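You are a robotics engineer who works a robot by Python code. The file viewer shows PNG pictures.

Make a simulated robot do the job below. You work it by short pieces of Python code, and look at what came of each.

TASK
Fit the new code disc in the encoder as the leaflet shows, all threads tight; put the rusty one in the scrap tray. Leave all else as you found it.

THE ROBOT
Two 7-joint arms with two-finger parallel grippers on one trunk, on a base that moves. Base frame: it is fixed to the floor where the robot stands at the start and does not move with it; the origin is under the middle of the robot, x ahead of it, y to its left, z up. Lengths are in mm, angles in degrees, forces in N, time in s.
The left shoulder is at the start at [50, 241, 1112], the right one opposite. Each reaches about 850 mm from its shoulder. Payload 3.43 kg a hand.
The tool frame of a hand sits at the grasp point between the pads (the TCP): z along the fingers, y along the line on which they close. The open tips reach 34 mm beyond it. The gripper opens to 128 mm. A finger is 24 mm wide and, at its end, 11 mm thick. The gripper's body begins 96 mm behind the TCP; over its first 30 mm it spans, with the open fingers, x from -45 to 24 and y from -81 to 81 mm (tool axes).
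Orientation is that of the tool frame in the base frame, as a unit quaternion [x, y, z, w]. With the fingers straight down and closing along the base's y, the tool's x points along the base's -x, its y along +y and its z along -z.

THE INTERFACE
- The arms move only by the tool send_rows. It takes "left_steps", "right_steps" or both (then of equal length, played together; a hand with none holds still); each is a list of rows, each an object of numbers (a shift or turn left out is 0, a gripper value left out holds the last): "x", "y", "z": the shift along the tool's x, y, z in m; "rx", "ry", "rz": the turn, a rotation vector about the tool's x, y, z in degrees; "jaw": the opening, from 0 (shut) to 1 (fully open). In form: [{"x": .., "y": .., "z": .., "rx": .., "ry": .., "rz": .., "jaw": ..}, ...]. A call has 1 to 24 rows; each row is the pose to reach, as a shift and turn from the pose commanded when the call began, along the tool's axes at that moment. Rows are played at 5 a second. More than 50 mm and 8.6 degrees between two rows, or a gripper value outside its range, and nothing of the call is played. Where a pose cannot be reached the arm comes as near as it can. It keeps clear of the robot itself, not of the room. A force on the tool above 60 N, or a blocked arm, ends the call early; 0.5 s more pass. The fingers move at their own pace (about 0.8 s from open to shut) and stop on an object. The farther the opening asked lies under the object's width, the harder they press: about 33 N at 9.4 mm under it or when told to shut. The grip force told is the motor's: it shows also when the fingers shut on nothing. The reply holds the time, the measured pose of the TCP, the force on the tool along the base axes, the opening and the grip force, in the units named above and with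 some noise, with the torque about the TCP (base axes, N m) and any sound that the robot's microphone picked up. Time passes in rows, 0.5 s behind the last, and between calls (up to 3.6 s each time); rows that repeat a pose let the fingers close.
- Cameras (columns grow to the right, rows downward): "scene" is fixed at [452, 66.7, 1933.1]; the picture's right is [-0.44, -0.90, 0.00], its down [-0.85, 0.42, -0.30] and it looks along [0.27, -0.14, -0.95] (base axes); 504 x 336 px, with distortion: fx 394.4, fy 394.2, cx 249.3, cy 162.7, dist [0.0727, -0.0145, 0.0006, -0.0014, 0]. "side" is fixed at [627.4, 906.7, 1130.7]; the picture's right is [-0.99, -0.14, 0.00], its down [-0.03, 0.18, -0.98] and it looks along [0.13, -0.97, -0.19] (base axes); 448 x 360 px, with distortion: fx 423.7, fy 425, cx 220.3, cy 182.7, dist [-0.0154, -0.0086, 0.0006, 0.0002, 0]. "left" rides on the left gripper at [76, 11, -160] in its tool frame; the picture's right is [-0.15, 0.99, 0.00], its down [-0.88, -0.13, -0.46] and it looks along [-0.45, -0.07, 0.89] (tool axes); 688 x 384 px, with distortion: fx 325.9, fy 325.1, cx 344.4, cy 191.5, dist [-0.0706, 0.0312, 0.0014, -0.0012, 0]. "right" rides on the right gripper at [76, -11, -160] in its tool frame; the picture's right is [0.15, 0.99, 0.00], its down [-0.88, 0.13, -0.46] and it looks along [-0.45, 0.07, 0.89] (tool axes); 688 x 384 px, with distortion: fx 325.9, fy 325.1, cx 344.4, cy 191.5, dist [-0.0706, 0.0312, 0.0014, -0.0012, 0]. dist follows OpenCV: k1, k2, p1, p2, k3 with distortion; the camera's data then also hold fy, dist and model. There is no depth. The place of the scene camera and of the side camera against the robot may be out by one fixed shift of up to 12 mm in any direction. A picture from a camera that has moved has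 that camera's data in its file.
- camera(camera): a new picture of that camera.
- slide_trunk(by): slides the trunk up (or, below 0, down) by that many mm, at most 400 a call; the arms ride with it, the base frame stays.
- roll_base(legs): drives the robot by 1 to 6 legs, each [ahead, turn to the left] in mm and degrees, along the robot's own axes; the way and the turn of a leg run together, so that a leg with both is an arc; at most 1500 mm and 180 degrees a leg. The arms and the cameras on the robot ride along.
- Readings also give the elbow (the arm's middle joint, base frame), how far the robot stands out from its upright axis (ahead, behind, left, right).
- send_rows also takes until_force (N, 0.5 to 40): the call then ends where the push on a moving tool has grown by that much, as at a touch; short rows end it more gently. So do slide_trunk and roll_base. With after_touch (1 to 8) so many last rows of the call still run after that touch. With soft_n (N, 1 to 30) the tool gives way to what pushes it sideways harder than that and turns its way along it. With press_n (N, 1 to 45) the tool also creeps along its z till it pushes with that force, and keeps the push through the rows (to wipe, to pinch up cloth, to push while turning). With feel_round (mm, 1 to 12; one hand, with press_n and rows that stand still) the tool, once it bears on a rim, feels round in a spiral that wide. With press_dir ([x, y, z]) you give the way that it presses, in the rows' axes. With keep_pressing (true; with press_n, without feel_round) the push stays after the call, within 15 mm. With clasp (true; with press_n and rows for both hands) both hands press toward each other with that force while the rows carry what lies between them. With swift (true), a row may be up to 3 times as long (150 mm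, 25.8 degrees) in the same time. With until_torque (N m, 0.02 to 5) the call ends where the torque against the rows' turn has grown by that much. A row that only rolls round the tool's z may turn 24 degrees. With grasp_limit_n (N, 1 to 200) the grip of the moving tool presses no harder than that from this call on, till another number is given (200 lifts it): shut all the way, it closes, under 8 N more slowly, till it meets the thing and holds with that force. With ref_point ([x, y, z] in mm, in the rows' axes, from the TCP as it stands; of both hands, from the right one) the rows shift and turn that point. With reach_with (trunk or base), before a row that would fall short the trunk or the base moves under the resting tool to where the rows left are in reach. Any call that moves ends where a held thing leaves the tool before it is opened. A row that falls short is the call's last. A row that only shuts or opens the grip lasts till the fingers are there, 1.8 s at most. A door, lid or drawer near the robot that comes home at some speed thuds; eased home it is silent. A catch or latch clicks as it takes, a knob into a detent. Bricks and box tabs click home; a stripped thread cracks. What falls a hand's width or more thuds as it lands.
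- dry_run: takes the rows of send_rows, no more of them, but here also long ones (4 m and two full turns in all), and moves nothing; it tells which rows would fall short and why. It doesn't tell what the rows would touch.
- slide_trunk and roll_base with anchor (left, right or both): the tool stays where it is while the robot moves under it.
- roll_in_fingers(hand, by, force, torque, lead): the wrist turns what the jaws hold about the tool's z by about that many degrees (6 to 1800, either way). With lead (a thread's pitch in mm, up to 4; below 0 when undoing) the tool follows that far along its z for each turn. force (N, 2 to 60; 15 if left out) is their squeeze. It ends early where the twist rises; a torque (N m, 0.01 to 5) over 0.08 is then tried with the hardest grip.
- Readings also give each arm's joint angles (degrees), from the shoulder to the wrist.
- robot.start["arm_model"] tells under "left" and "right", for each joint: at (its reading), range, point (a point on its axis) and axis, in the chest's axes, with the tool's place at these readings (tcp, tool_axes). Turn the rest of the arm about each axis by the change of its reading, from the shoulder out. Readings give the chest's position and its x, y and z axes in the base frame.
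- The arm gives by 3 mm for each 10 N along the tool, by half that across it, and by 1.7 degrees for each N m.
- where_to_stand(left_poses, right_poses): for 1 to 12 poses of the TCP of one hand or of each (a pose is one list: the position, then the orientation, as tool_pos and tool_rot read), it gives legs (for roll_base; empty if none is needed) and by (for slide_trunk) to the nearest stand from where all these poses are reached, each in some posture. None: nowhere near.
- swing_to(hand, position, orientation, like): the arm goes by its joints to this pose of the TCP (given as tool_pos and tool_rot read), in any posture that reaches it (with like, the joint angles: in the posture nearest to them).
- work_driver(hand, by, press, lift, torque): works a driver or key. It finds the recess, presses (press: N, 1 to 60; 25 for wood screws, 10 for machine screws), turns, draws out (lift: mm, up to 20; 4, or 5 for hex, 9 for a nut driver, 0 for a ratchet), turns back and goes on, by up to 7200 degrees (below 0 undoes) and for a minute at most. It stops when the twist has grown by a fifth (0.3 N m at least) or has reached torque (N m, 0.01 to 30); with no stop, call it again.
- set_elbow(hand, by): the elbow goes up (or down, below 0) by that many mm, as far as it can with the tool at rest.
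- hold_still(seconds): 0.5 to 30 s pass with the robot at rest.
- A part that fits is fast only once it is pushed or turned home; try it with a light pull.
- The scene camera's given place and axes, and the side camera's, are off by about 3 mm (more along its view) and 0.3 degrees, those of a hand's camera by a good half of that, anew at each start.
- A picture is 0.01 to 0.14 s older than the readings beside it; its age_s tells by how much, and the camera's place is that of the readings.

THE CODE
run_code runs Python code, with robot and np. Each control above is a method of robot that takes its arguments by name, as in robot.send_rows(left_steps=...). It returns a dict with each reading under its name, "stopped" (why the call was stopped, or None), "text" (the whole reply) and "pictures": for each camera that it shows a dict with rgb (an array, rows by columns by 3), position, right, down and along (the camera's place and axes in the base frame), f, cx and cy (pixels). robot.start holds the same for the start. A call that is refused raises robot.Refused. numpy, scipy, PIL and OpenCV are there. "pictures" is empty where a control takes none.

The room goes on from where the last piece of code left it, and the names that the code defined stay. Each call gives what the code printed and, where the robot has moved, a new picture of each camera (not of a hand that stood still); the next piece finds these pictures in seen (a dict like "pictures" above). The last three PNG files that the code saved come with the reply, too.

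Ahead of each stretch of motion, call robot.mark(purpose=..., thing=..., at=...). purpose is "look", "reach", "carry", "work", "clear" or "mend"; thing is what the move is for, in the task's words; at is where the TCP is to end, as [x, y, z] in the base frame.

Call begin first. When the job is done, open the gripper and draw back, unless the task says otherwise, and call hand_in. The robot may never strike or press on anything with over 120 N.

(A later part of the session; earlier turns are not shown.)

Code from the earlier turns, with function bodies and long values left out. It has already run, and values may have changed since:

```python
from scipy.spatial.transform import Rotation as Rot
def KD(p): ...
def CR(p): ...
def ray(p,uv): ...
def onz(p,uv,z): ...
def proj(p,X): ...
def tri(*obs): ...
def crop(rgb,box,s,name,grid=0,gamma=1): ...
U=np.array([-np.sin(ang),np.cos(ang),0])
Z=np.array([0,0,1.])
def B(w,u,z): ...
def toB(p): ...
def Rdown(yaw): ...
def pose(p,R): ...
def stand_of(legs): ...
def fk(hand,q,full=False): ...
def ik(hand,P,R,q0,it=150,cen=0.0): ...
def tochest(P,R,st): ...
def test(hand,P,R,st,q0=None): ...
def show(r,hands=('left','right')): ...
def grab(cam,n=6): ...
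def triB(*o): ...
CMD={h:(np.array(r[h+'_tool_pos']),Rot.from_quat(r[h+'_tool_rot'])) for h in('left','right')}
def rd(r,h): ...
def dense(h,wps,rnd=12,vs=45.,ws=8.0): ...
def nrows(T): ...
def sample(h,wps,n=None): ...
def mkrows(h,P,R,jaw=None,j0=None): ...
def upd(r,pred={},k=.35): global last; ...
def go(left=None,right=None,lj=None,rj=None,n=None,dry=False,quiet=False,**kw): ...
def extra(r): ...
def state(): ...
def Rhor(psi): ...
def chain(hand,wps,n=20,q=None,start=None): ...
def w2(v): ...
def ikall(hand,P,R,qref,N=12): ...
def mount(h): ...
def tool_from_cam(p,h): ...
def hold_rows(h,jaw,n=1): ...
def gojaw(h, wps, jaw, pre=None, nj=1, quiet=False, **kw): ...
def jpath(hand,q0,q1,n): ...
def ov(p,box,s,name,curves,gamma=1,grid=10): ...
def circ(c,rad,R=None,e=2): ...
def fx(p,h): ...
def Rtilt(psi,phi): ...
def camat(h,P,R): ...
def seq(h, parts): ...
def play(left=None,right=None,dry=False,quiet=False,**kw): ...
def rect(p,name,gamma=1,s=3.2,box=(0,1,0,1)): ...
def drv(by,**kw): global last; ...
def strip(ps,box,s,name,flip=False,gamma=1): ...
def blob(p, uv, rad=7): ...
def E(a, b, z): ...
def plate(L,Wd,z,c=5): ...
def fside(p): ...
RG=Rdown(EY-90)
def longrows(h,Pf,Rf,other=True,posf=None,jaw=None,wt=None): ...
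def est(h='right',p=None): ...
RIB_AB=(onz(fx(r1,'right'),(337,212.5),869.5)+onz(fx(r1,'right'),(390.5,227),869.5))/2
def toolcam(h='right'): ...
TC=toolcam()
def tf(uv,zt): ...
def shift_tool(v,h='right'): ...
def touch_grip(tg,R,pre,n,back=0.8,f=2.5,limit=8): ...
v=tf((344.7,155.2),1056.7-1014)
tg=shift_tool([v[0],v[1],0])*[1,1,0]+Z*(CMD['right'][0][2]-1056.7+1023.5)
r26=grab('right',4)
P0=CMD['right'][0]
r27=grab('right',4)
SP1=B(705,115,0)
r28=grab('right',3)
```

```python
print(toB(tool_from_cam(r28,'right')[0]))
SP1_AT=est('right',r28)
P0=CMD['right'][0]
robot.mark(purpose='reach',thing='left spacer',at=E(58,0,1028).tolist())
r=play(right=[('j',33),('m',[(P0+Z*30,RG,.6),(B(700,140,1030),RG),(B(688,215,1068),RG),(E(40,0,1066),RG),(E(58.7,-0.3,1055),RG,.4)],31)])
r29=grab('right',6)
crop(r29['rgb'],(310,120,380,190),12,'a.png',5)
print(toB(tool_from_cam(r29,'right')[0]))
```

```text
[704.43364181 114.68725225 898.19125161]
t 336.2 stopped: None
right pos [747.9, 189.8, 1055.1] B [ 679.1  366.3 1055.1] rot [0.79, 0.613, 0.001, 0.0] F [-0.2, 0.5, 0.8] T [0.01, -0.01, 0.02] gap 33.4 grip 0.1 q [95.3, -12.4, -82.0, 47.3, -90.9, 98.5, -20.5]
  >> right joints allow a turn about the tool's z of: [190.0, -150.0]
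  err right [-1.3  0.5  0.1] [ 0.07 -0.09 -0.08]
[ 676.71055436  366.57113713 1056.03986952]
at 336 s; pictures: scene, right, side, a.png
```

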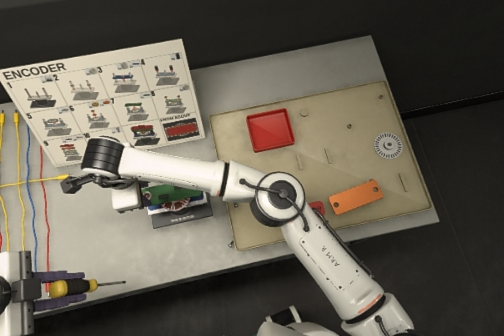

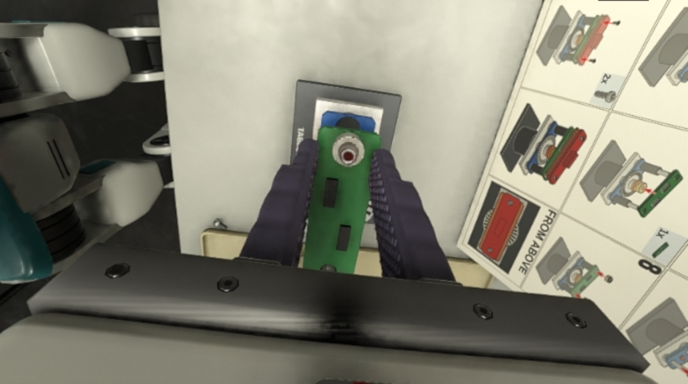

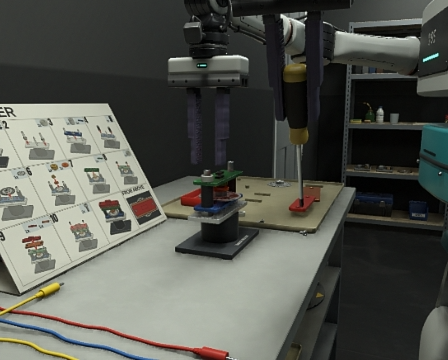

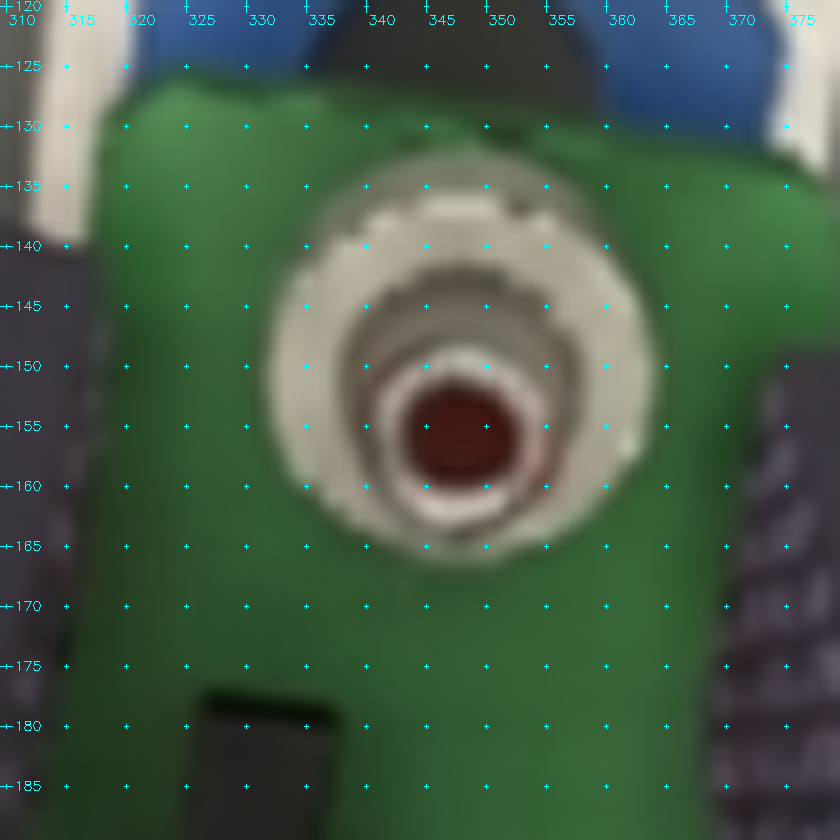

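```python
v=tf((347.8,155.8),1055.5-1014); print(v)
tg=shift_tool([v[0],v[1],0])+Z*(1027.2-1055.5)
r=play(right=[('m',[(tg+Z*14,RG,.3),(tg,RG,.15)]),('j',0)],grasp_limit_n=8)
r30=grab('right',3)
robot.mark(purpose='carry',thing='left spacer',at=B(705,70,899).tolist())
P0=CMD['right'][0]
r=play(right=[('m',[(P0+Z*32,RG)],None,6)],until_force=5)
r31=grab('right',3)
strip([r30,r31],(310,130,380,200),9,'a.png')
```

```text
[ 0.44319364  2.55112733 41.5       ]
t 338.7 stopped: None
right pos [749.8, 188.6, 1028.3] B [ 681.3  365.6 1028.3] rot [0.789, 0.614, -0.001, -0.001] F [-0.7, 0.7, -0.5] T [0.04, 0.06, 0.02] gap 21.3 grip 5.1 q [92.7, -12.3, -83.5, 47.1, -92.0, 96.2, -21.1]
  >> right joints allow a turn about the tool's z of: [190.0, -150.0]
  err right [-1.2 -0.8  1.6] [0.02 0.16 0.08]
t 340.5 stopped: None
right pos [751.8, 187.6, 1060.7] B [ 683.4  365.1 1060.7] rot [0.789, 0.614, -0.001, 0.0] F [0.3, 0.1, -1.2] T [0.0, 0.04, -0.03] gap 21.3 grip 5.0 q [95.9, -13.1, -81.9, 44.9, -90.6, 98.8, -22.2]
  >> right joints allow a turn about the tool's z of: [190.0, -150.0]
  err right [ 1.4 -1.   1.4] [-0.07  0.09  0.08]
at 341 s; pictures: scene, right, side, a.png
```

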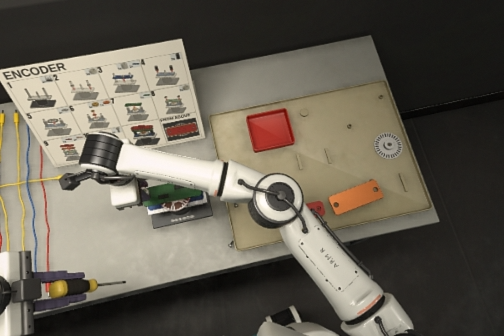

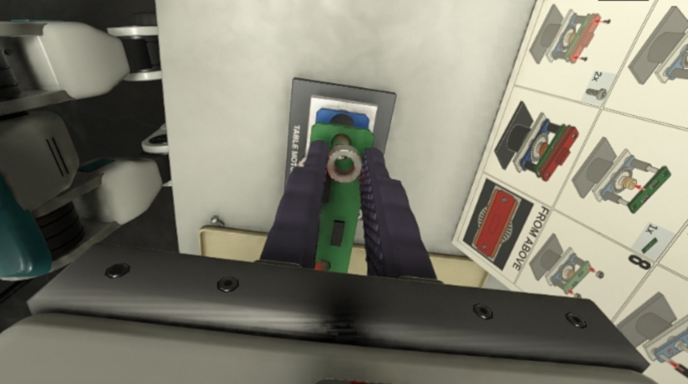

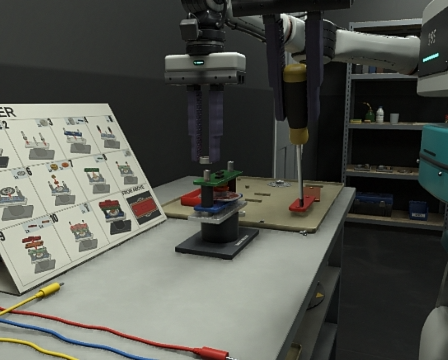

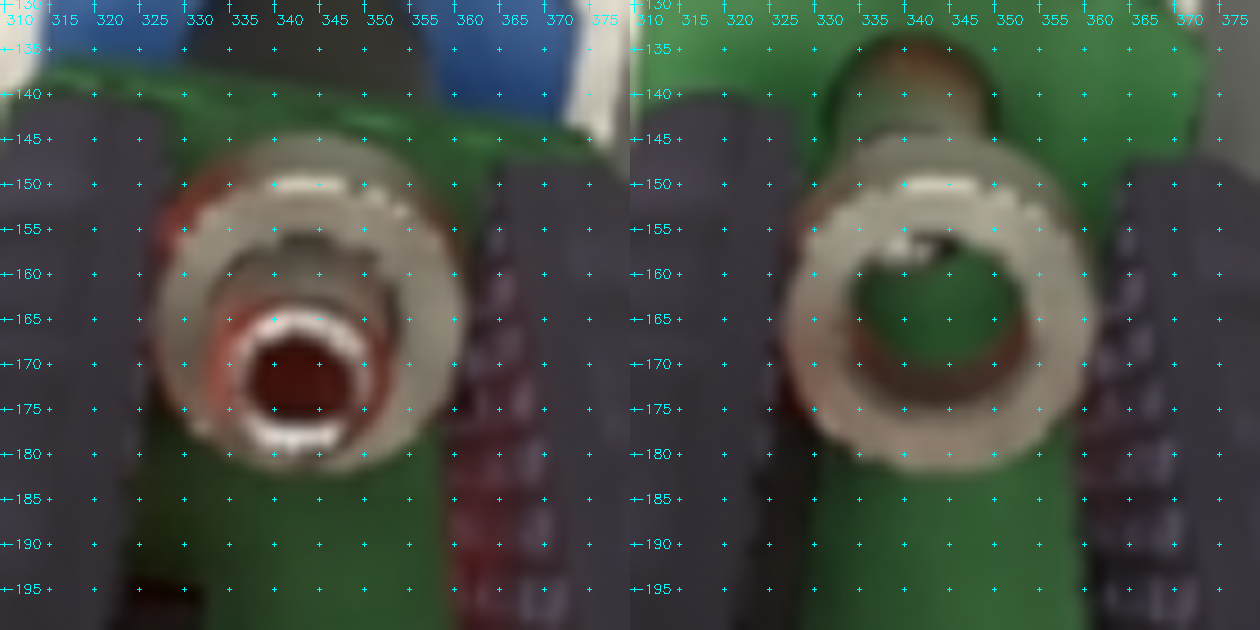

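```python
upd.__defaults__=({},.15)
SP2=B(705,70,0)
r=play(right=[('m',[(B(690,170,1060),RG,.9),(SP2+Z*1000,RG,.9),(SP2+Z*930,RG,.9),(SP2+Z*906,RG,.5),(SP2+Z*899,RG,.12)])])
r32=grab('right',3); SP2_AT=est('right',r32)
crop(r32['rgb'],(310,130,380,200),9,'b.png',5)
P0=CMD['right'][0]
robot.mark(purpose='reach',thing='green board',at=E(0,0,1016).tolist())
r=play(right=[('j',33),('m',[(P0+Z*30,RG,.6),(B(698,120,1020),RG),(B(688,205,1066),RG),(E(-5,0,1066),RG),(E(0.7,-0.3,1045),RG,.4)],60)])
r33=grab('right',6)
ov(fx(r33,'right'),(280,0,420,270),4,'a.png',[circ(E(-58,0,1014),5),circ(E(58,0,1014),5),plate(143,44,993)])
print(toB(tool_from_cam(r33,'right')[0]))
```

```text
t 343.5 stopped: None
right pos [700.1, -102.6, 900.9] B [704.   71.  900.9] rot [0.789, 0.614, -0.001, 0.0] F [-0.3, 0.1, 3.0] T [-0.01, 0.05, 0.03] gap 21.3 grip 5.0 q [76.7, 40.6, -85.9, 92.8, -100.3, 86.0, -28.4]
  >> right joints allow a turn about the tool's z of: [200.0, -140.0]
  err right [-1.   1.   1.9] [-0.07  0.09  0.08]
t 346.6 stopped: None
right pos [733.7, 135.3, 1044.6] B [ 678.6  310.  1044.6] rot [0.79, 0.613, 0.0, 0.001] F [-0.2, 0.0, 0.2] T [0.03, -0.06, 0.01] gap 60.3 grip 0.1 q [92.5, 0.5, -81.1, 65.3, -91.5, 99.1, -15.6]
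  >> right joints allow a turn about the tool's z of: [180.0, -150.0]
  err right [-1.6  2.2 -0.4] [-0.09 -0.07 -0.08]
[ 678.42354096  309.2323285  1044.54895996]
at 347 s; pictures: scene, right, side, b.png, a.png
```

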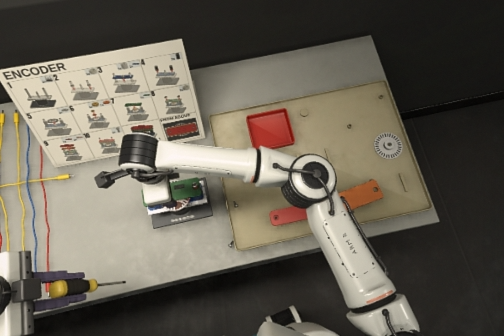

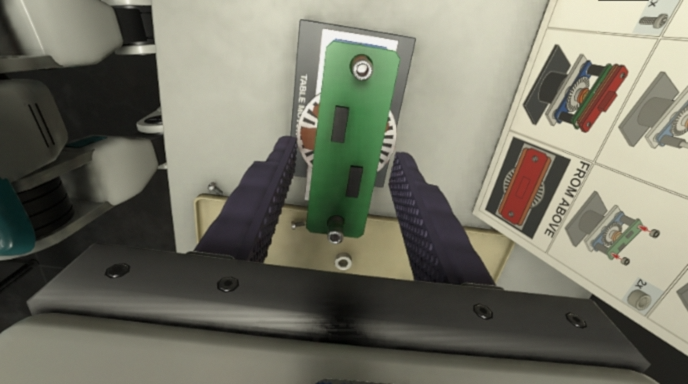

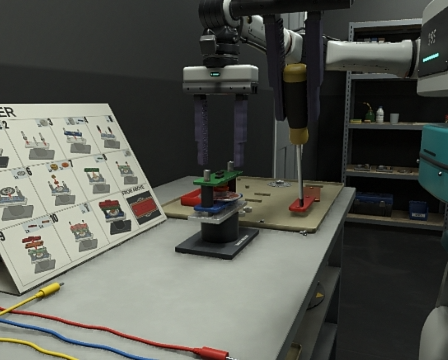

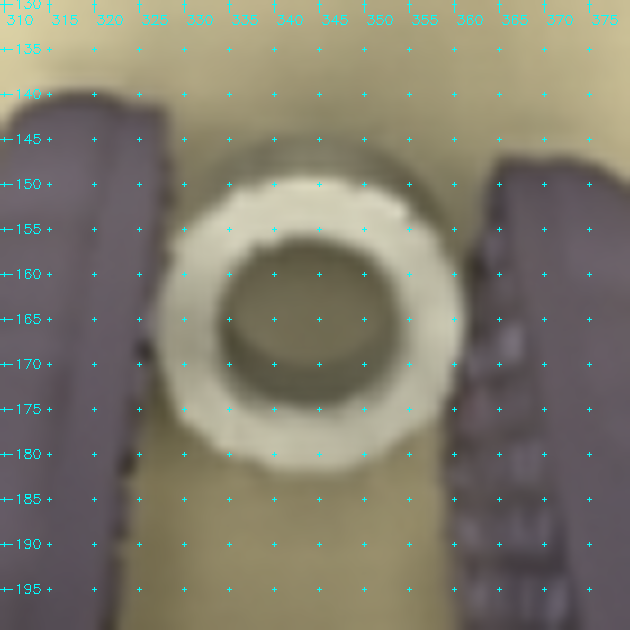

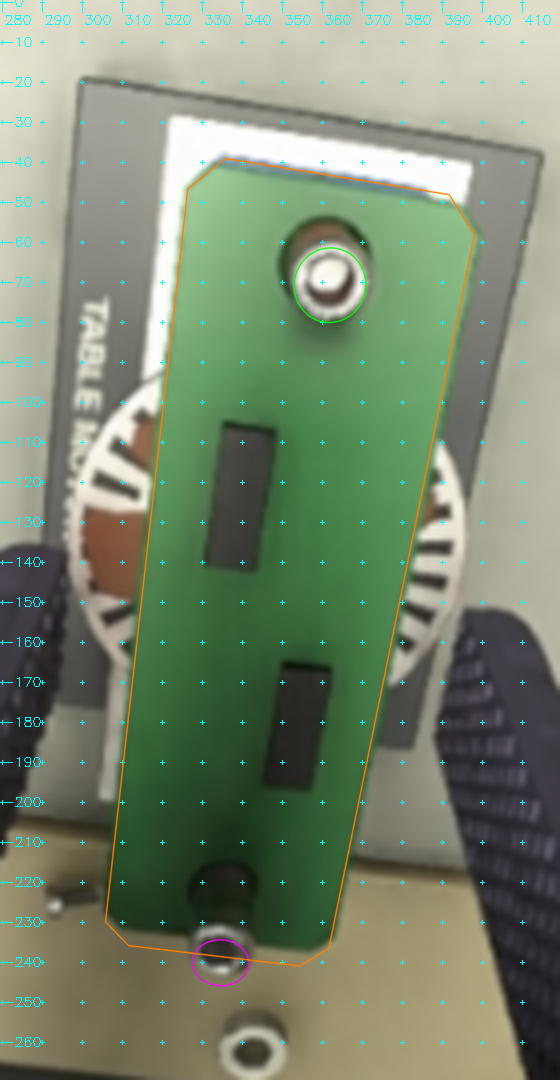

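```python
a=tf((361.5,69.3),1044.6-1014); b=tf((334,238),1044.6-1014); print(a,b,(a+b)/2,np.degrees(np.arctan2(a[1]-b[1],a[0]-b[0])))
print('cmd',toB(CMD['right'][0]))
tg=E(0.5,-0.2,1016.5)
r=play(right=[('m',[(tg+Z*12,RG,.3),(tg,RG,.15)],54),('j',0)],grasp_limit_n=4)
r34=grab('right',4); sd34=grab('side',4)
crop(r34['rgb'],(280,20,420,280),4,'a.png',10)
crop(sd34['rgb'],(185,150,255,205),14,'b.png',10,.7)
```

```text
[56.60450164  1.61114649 30.6       ] [-58.43327518   1.54207695  30.6       ] [-0.91438677  1.57661172 30.6       ] 0.034400811110045296
cmd [ 679.96717647  308.12548916 1044.94      ]
t 350.5 stopped: None
right pos [734.9, 132.4, 1016.8] B [ 680.5  307.4 1016.8] rot [0.789, 0.614, 0.003, -0.001] F [1.4, 0.1, -0.1] T [0.0, -0.03, 0.02] gap 45.9 grip 4.0 q [89.9, 1.4, -82.6, 66.7, -93.2, 96.2, -15.5]
  >> right joints allow a turn about the tool's z of: [190.0, -150.0]
  err right [ 0.2 -0.2  0.3] [ 0.3  -0.2   0.08]
at 351 s; pictures: scene, right, side, a.png, b.png
```

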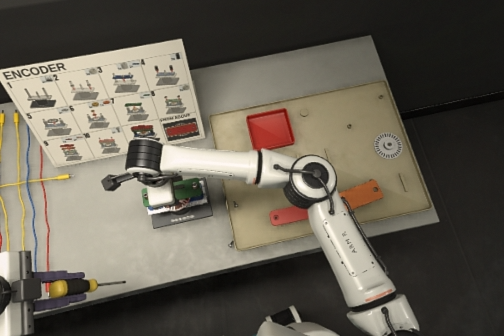

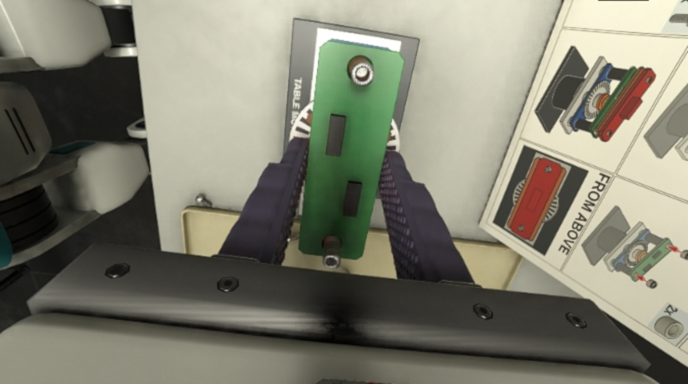

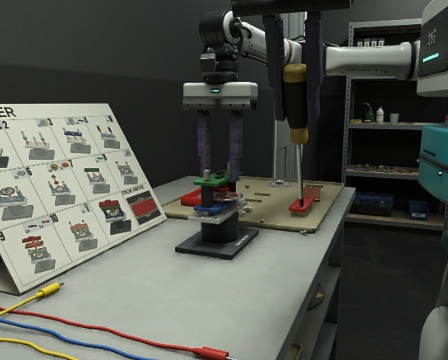

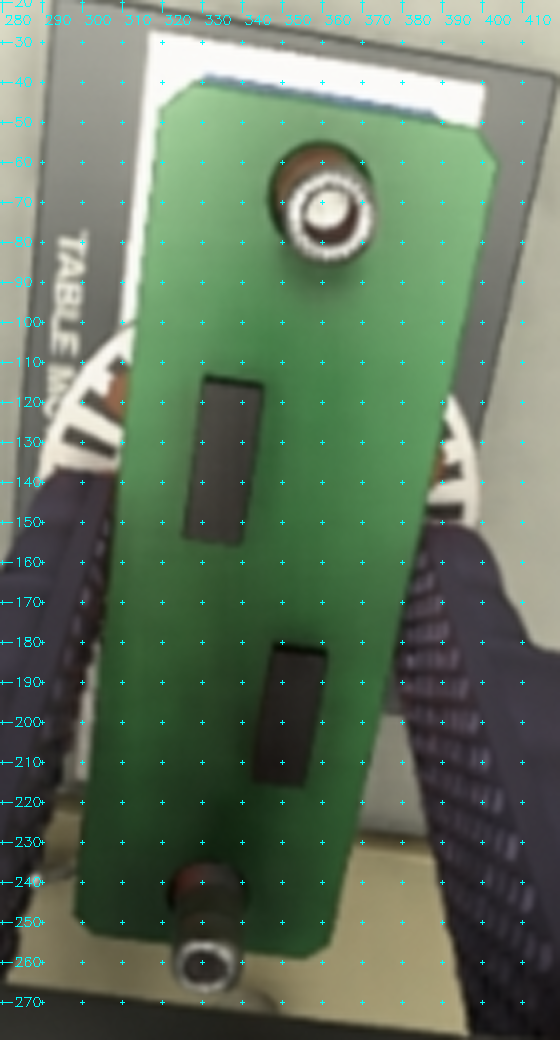

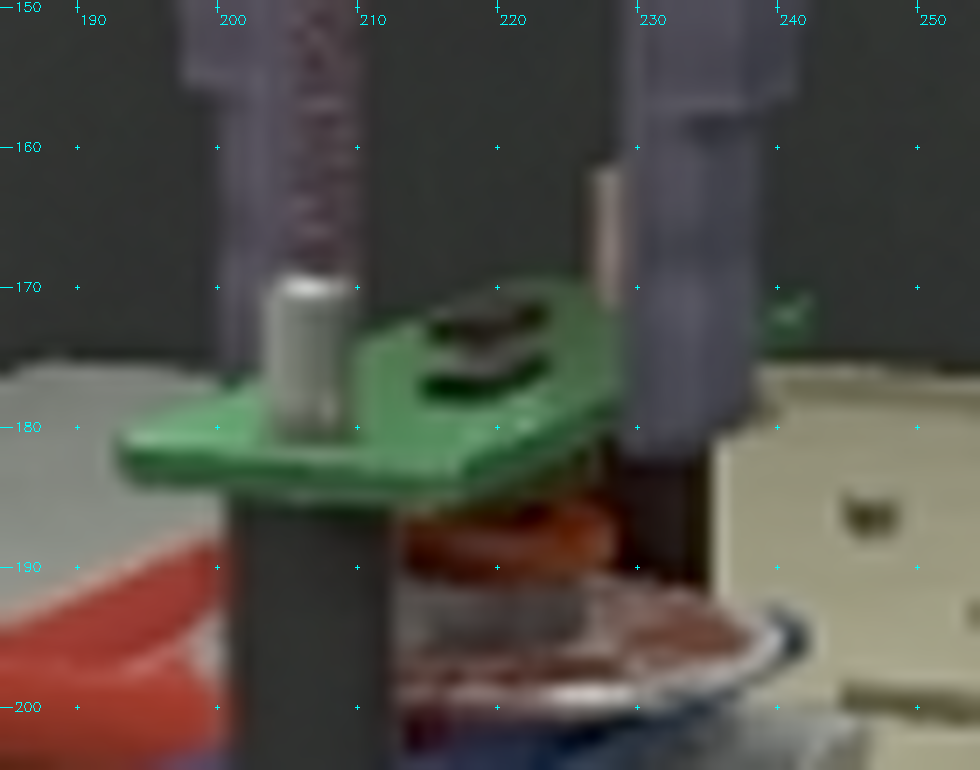

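```python
GB_AT=(CMD['right'][0].copy(),RG); GB_PIC=r34
robot.mark(purpose='carry',thing='green board',at=(RIB_AB*[1,1,0]+Z*899).tolist())
P0=CMD['right'][0]
r=play(right=[('m',[(P0+Z*40,RG)],None,8)],until_force=4)
r35=grab('right',4); sd35=grab('side',4)
strip([r34,r35],(280,20,420,280),4,'a.png')
crop(sd35['rgb'],(185,135,255,205),13,'b.png',10,.7)
```

```text
t 352.7 stopped: None
right pos [734.4, 133.8, 1058.1] B [ 679.7  308.7 1058.1] rot [0.789, 0.614, 0.003, -0.001] F [-0.4, -0.4, -0.7] T [0.01, 0.02, -0.02] gap 45.9 grip 3.9 q [93.7, 0.7, -80.5, 65.1, -90.7, 99.8, -15.9]
  >> right joints allow a turn about the tool's z of: [180.0, -150.0]
  err right [-0.7  1.1  1.6] [ 0.3  -0.2   0.08]
at 353 s; pictures: scene, right, side, a.png, b.png
```

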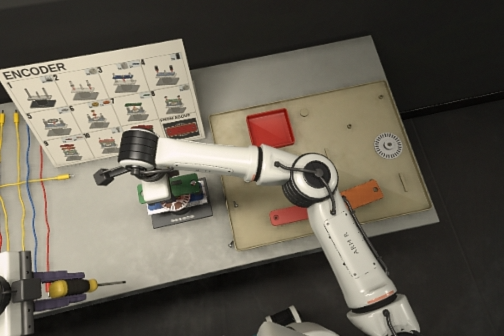

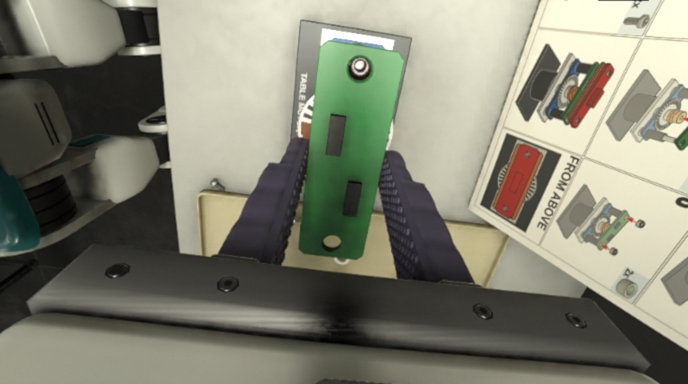

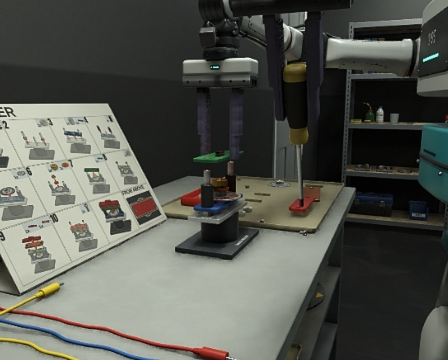

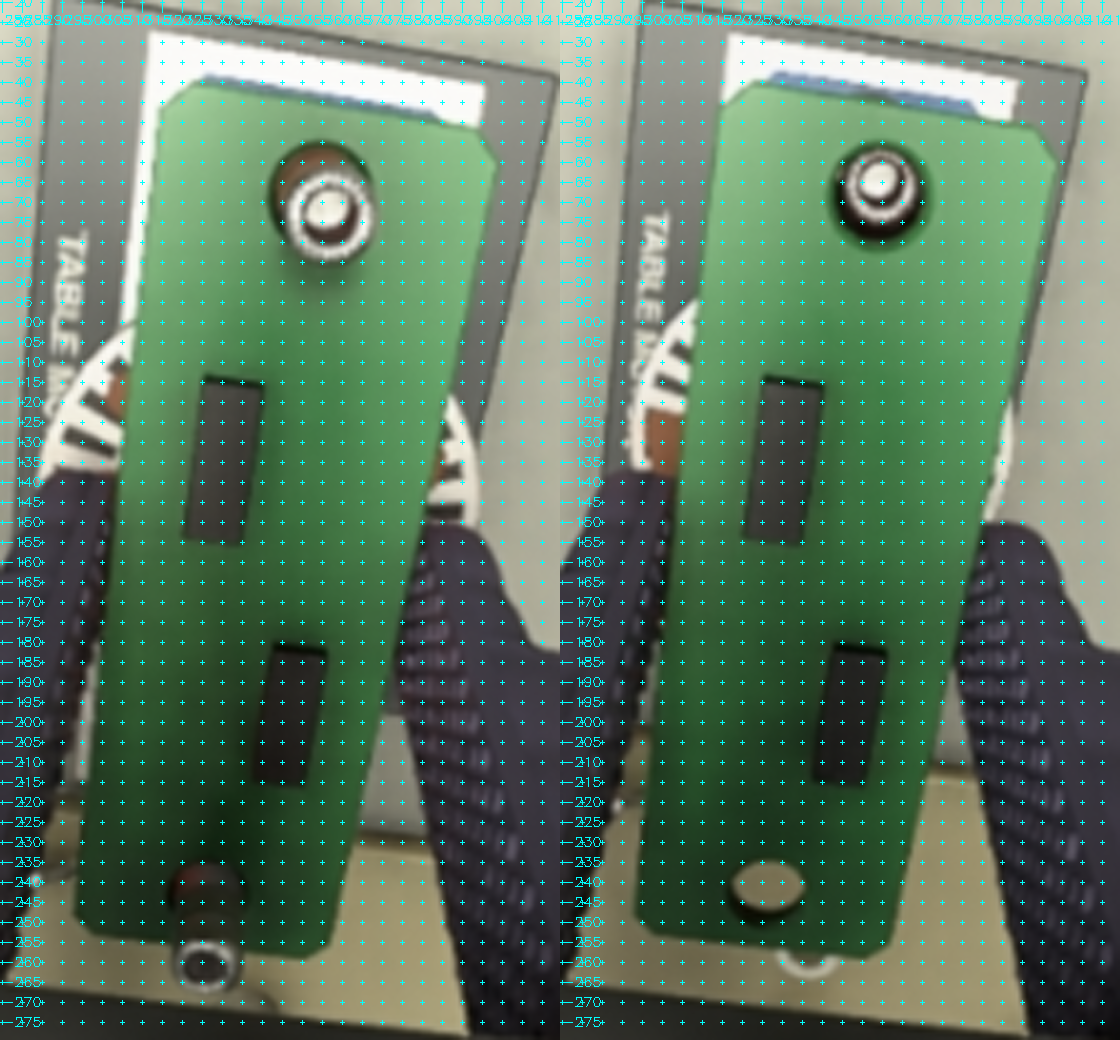

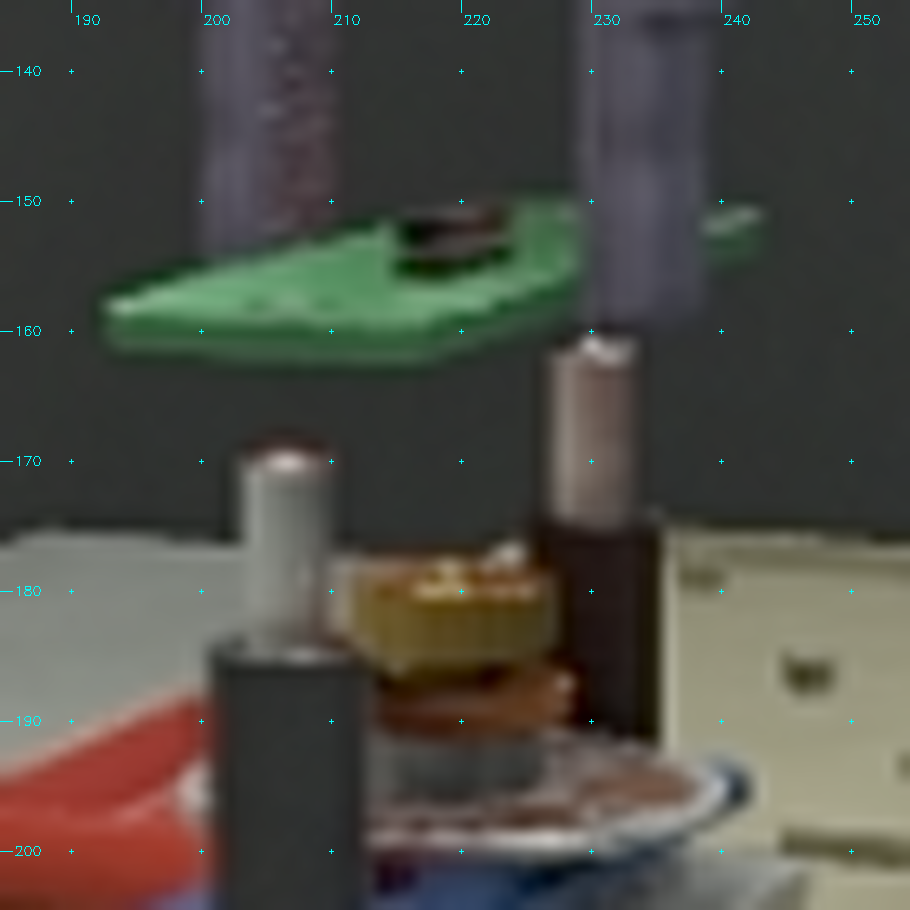

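```python
AB=RIB_AB*[1,1,0]
r=play(right=[('m',[(B(695,150,1056),RG,.85),(B(715,10,950),RG,.9),(AB+Z*922+U*8,RG,.7),(AB+Z*906,RG,.35),(AB+Z*899.3,RG,.12)])])
r36=grab('right',4); sd36=grab('side',4)
strip([r35,r36],(280,20,420,280),4,'a.png')
crop(sd36['rgb'],(230,170,300,215),13,'b.png',10,.7)
```

```text
t 355.9 stopped: None
right pos [676.1, -255.3, 901.1] B [717.9 -82.9 901.1] rot [0.789, 0.614, 0.003, 0.002] F [1.0, -0.3, 4.1] T [-0.03, 0.03, 0.01] gap 46.2 grip 4.4 q [74.4, 59.7, -83.4, 91.9, -98.1, 83.1, -48.3]
  >> right joints allow a turn about the tool's z of: [220.0, -120.0]
  err right [-2.5 -0.3  1.8] [ 0.03 -0.41  0.08]
at 356 s; pictures: scene, right, side, a.png, b.png
```

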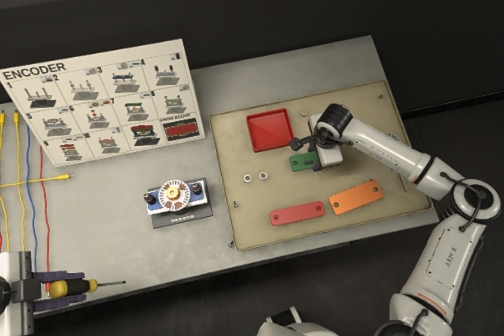

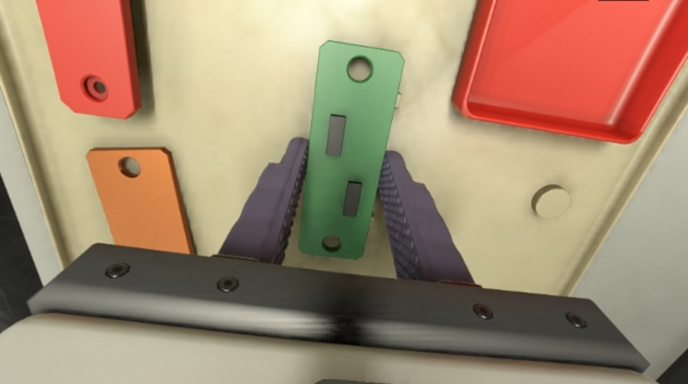

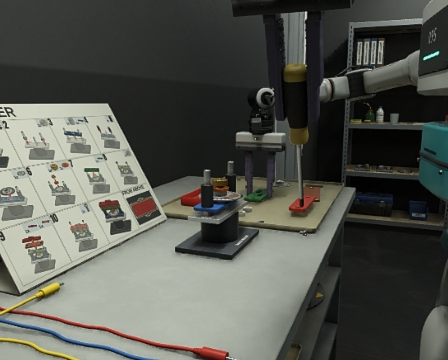

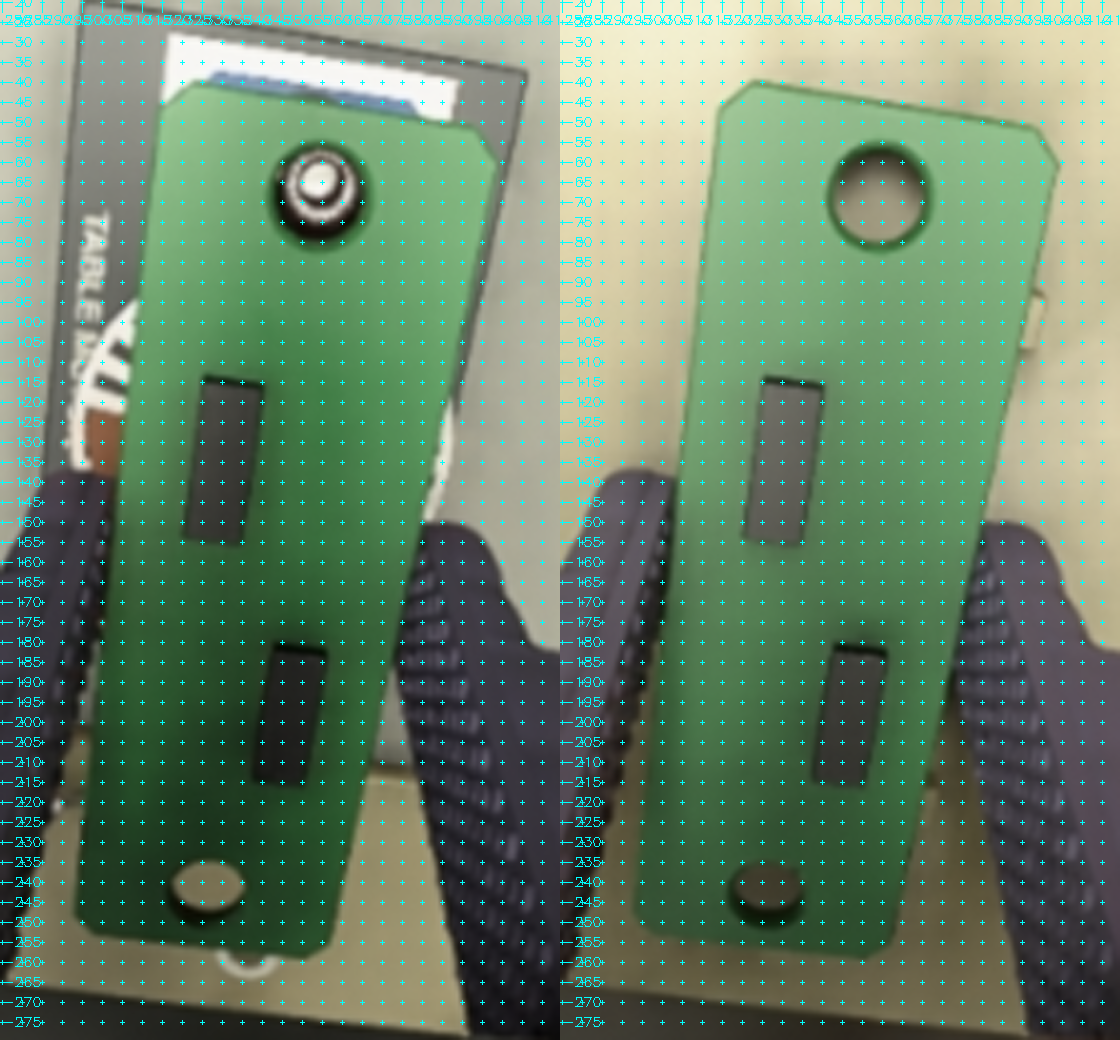

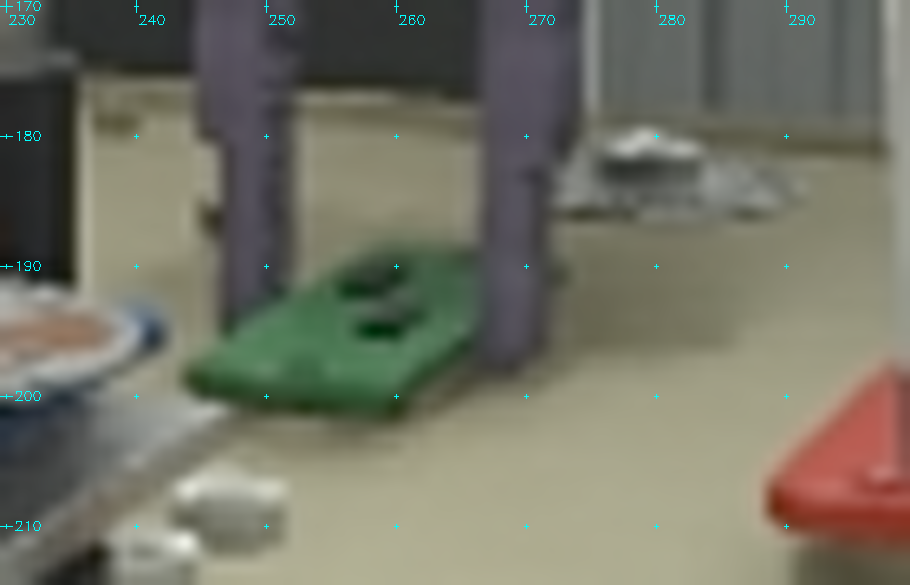

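```python
AB_AT=est('right',r36); AB_CMD=CMD['right'][0].copy()
P0=CMD['right'][0]
robot.mark(purpose='reach',thing='brass nut',at=E(0,0,1008).tolist())
r=play(right=[('m',[(P0+Z*1.5,RG)]),('j',60),('m',[(P0+Z*30,RG,.6),(B(705,60,1000),RG),(B(688,200,1066),RG),(E(-10,0,1062),RG),(E(0.5,-0.2,1035),RG,.4)],44)])
r37=grab('right',6); sd37=grab('side',8); l37=grab('left',6)
modn=[circ(E(0,0,986),14),circ(E(0,0,974),14),circ(E(0,0,974),17),circ(E(0,0,967),17),circ(E(0,0,967),13),circ(E(0,0,958),13),circ(E(0,0,958),40)]
ov(fx(r37,'right'),(280,90,410,210),8,'a.png',modn[:1]+modn[2:3]+modn[-1:])
ov(fside(sd37),(192,160,248,208),18,'b.png',modn,.7)
crop(l37['rgb'],(450,130,530,210),12,'c.png',10)
print(toB(tool_from_cam(r37,'right')[0]))
```

```text
t 359.8 stopped: None
right pos [735.1, 132.7, 1035.5] B [ 680.6  307.8 1035.5] rot [0.791, 0.612, 0.0, -0.001] F [-0.7, -0.1, -0.2] T [0.01, 0.01, -0.01] gap 43.9 grip 0.1 q [92.4, 0.5, -82.4, 64.8, -91.0, 97.9, -15.9]
  >> right joints allow a turn about the tool's z of: [190.0, -150.0]
  err right [0.3 0.2 0.5] [ 0.09  0.07 -0.24]
[ 680.45792825  310.36725534 1034.22729496]
at 360 s; pictures: scene, right, side, a.png, b.png, c.png
```

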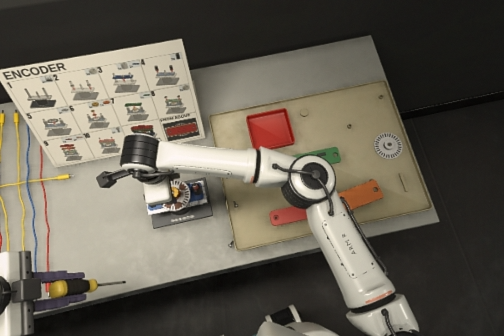

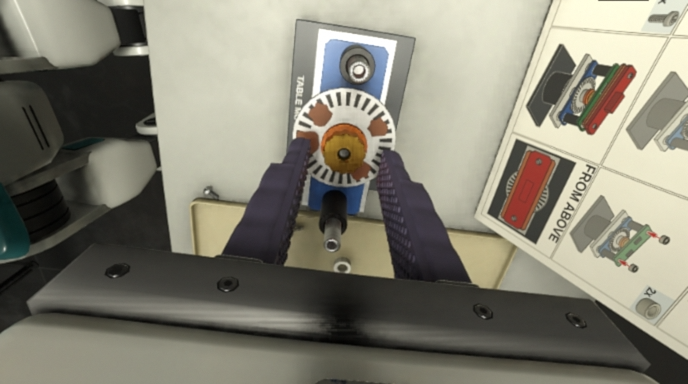

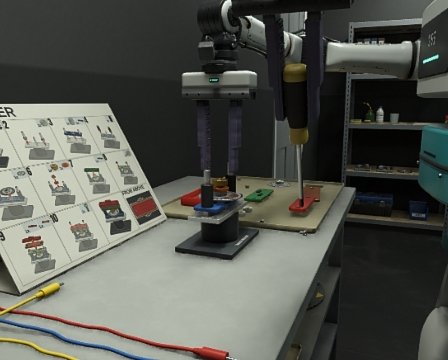

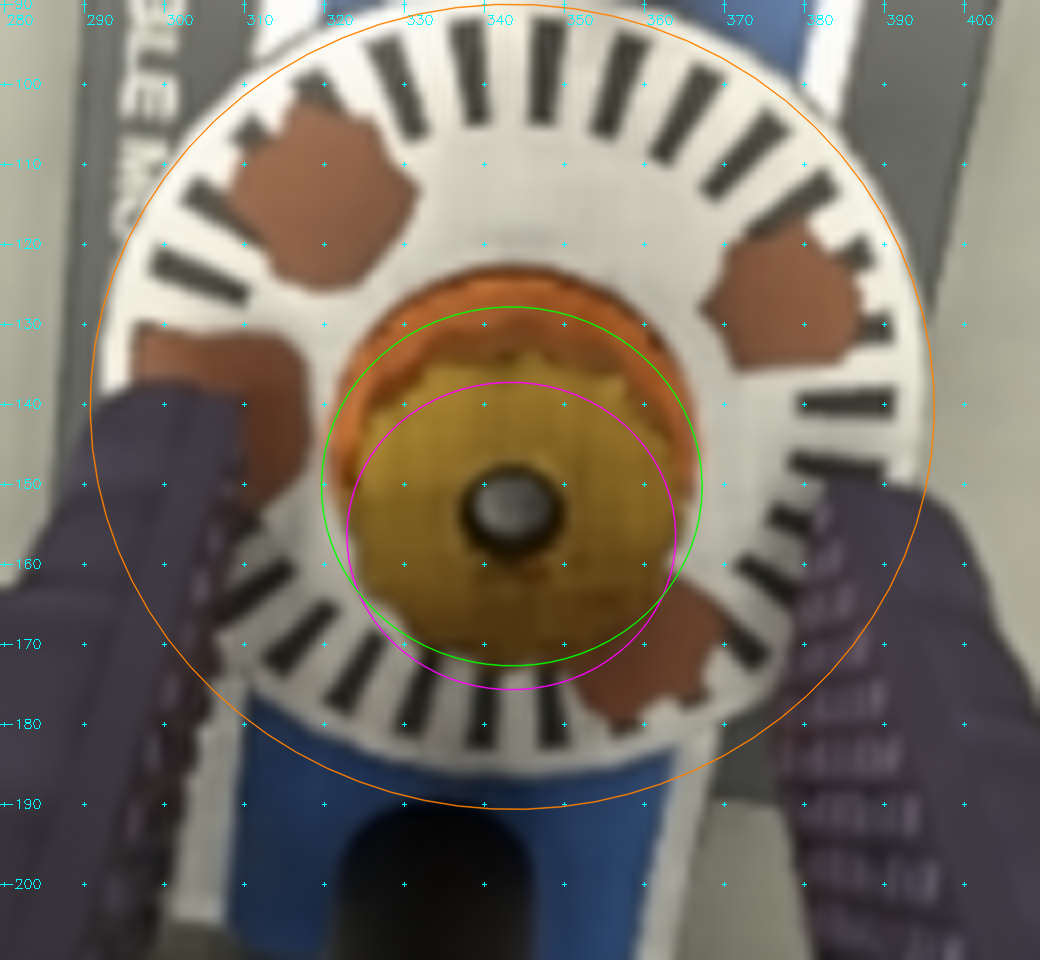

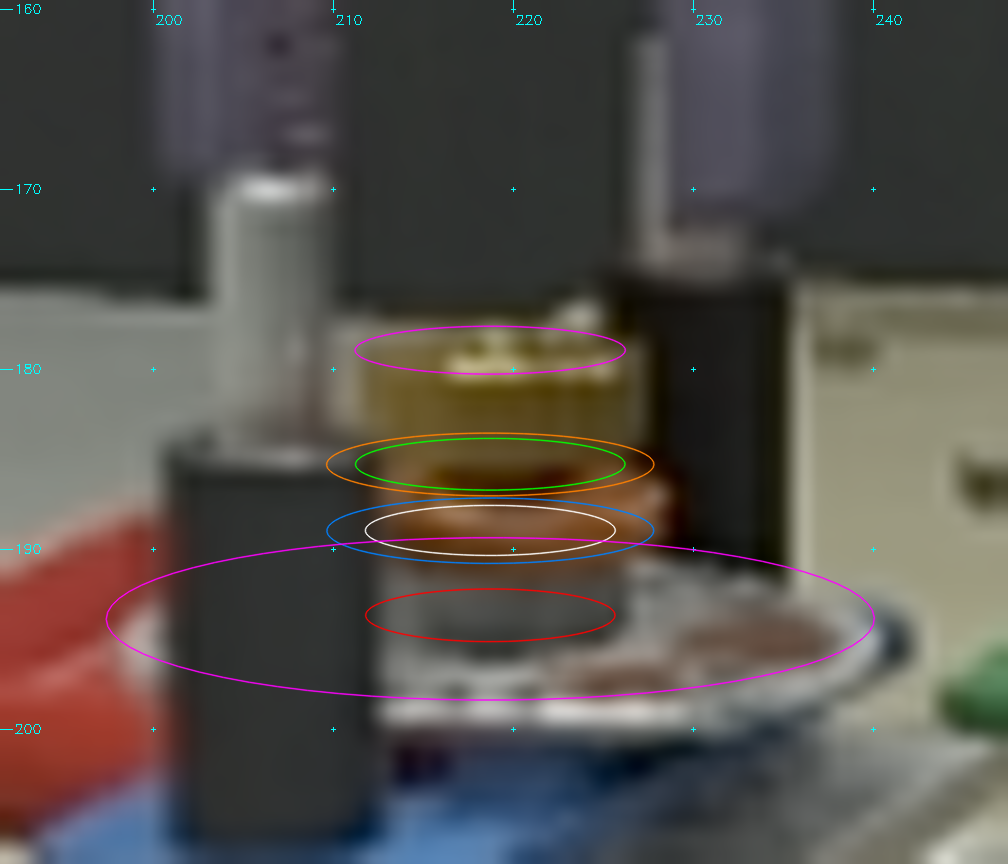

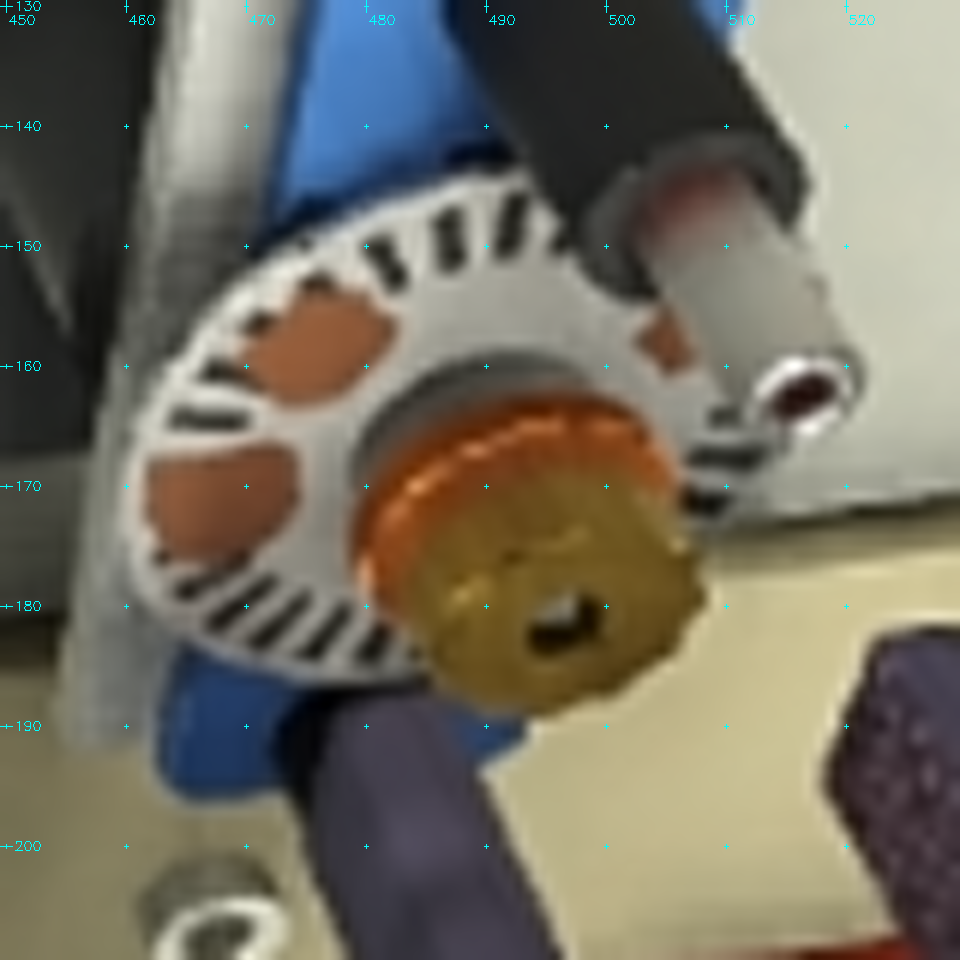

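```python
v=tf((343.6,153.7),1035.2-986); a=tf((359,70),1035.2-1014); print(v,a)
tg=shift_tool([v[0],v[1],0])+Z*(1009.8-1035.2)
r=play(right=[('m',[(tg+Z*12,RG,.3),(tg,RG,.15)],37)],grasp_limit_n=200)
r38=grab('right',4); sd38=grab('side',4)
crop(r38['rgb'],(300,120,390,200),10,'a.png',5)
crop(sd38['rgb'],(192,160,248,208),18,'b.png',10,.7)
```

```text
[-1.36411265e+00  5.42110986e-03  4.92000000e+01] [57.02637474 -0.25653404 21.2       ]
t 360.9 stopped: None
right pos [736.4, 133.1, 1009.5] B [ 681.8  308.5 1009.5] rot [0.79, 0.613, 0.0, -0.001] F [0.3, 0.3, -0.1] T [0.01, -0.03, 0.01] gap 36.7 grip 0.1 q [90.1, 1.1, -83.9, 65.8, -92.4, 95.7, -15.7]
  >> right joints allow a turn about the tool's z of: [190.0, -150.0]
  err right [ 1.4  2.2 -0.2] [ 0.09  0.07 -0.08]
at 361 s; pictures: scene, right, side, a.png, b.png
```

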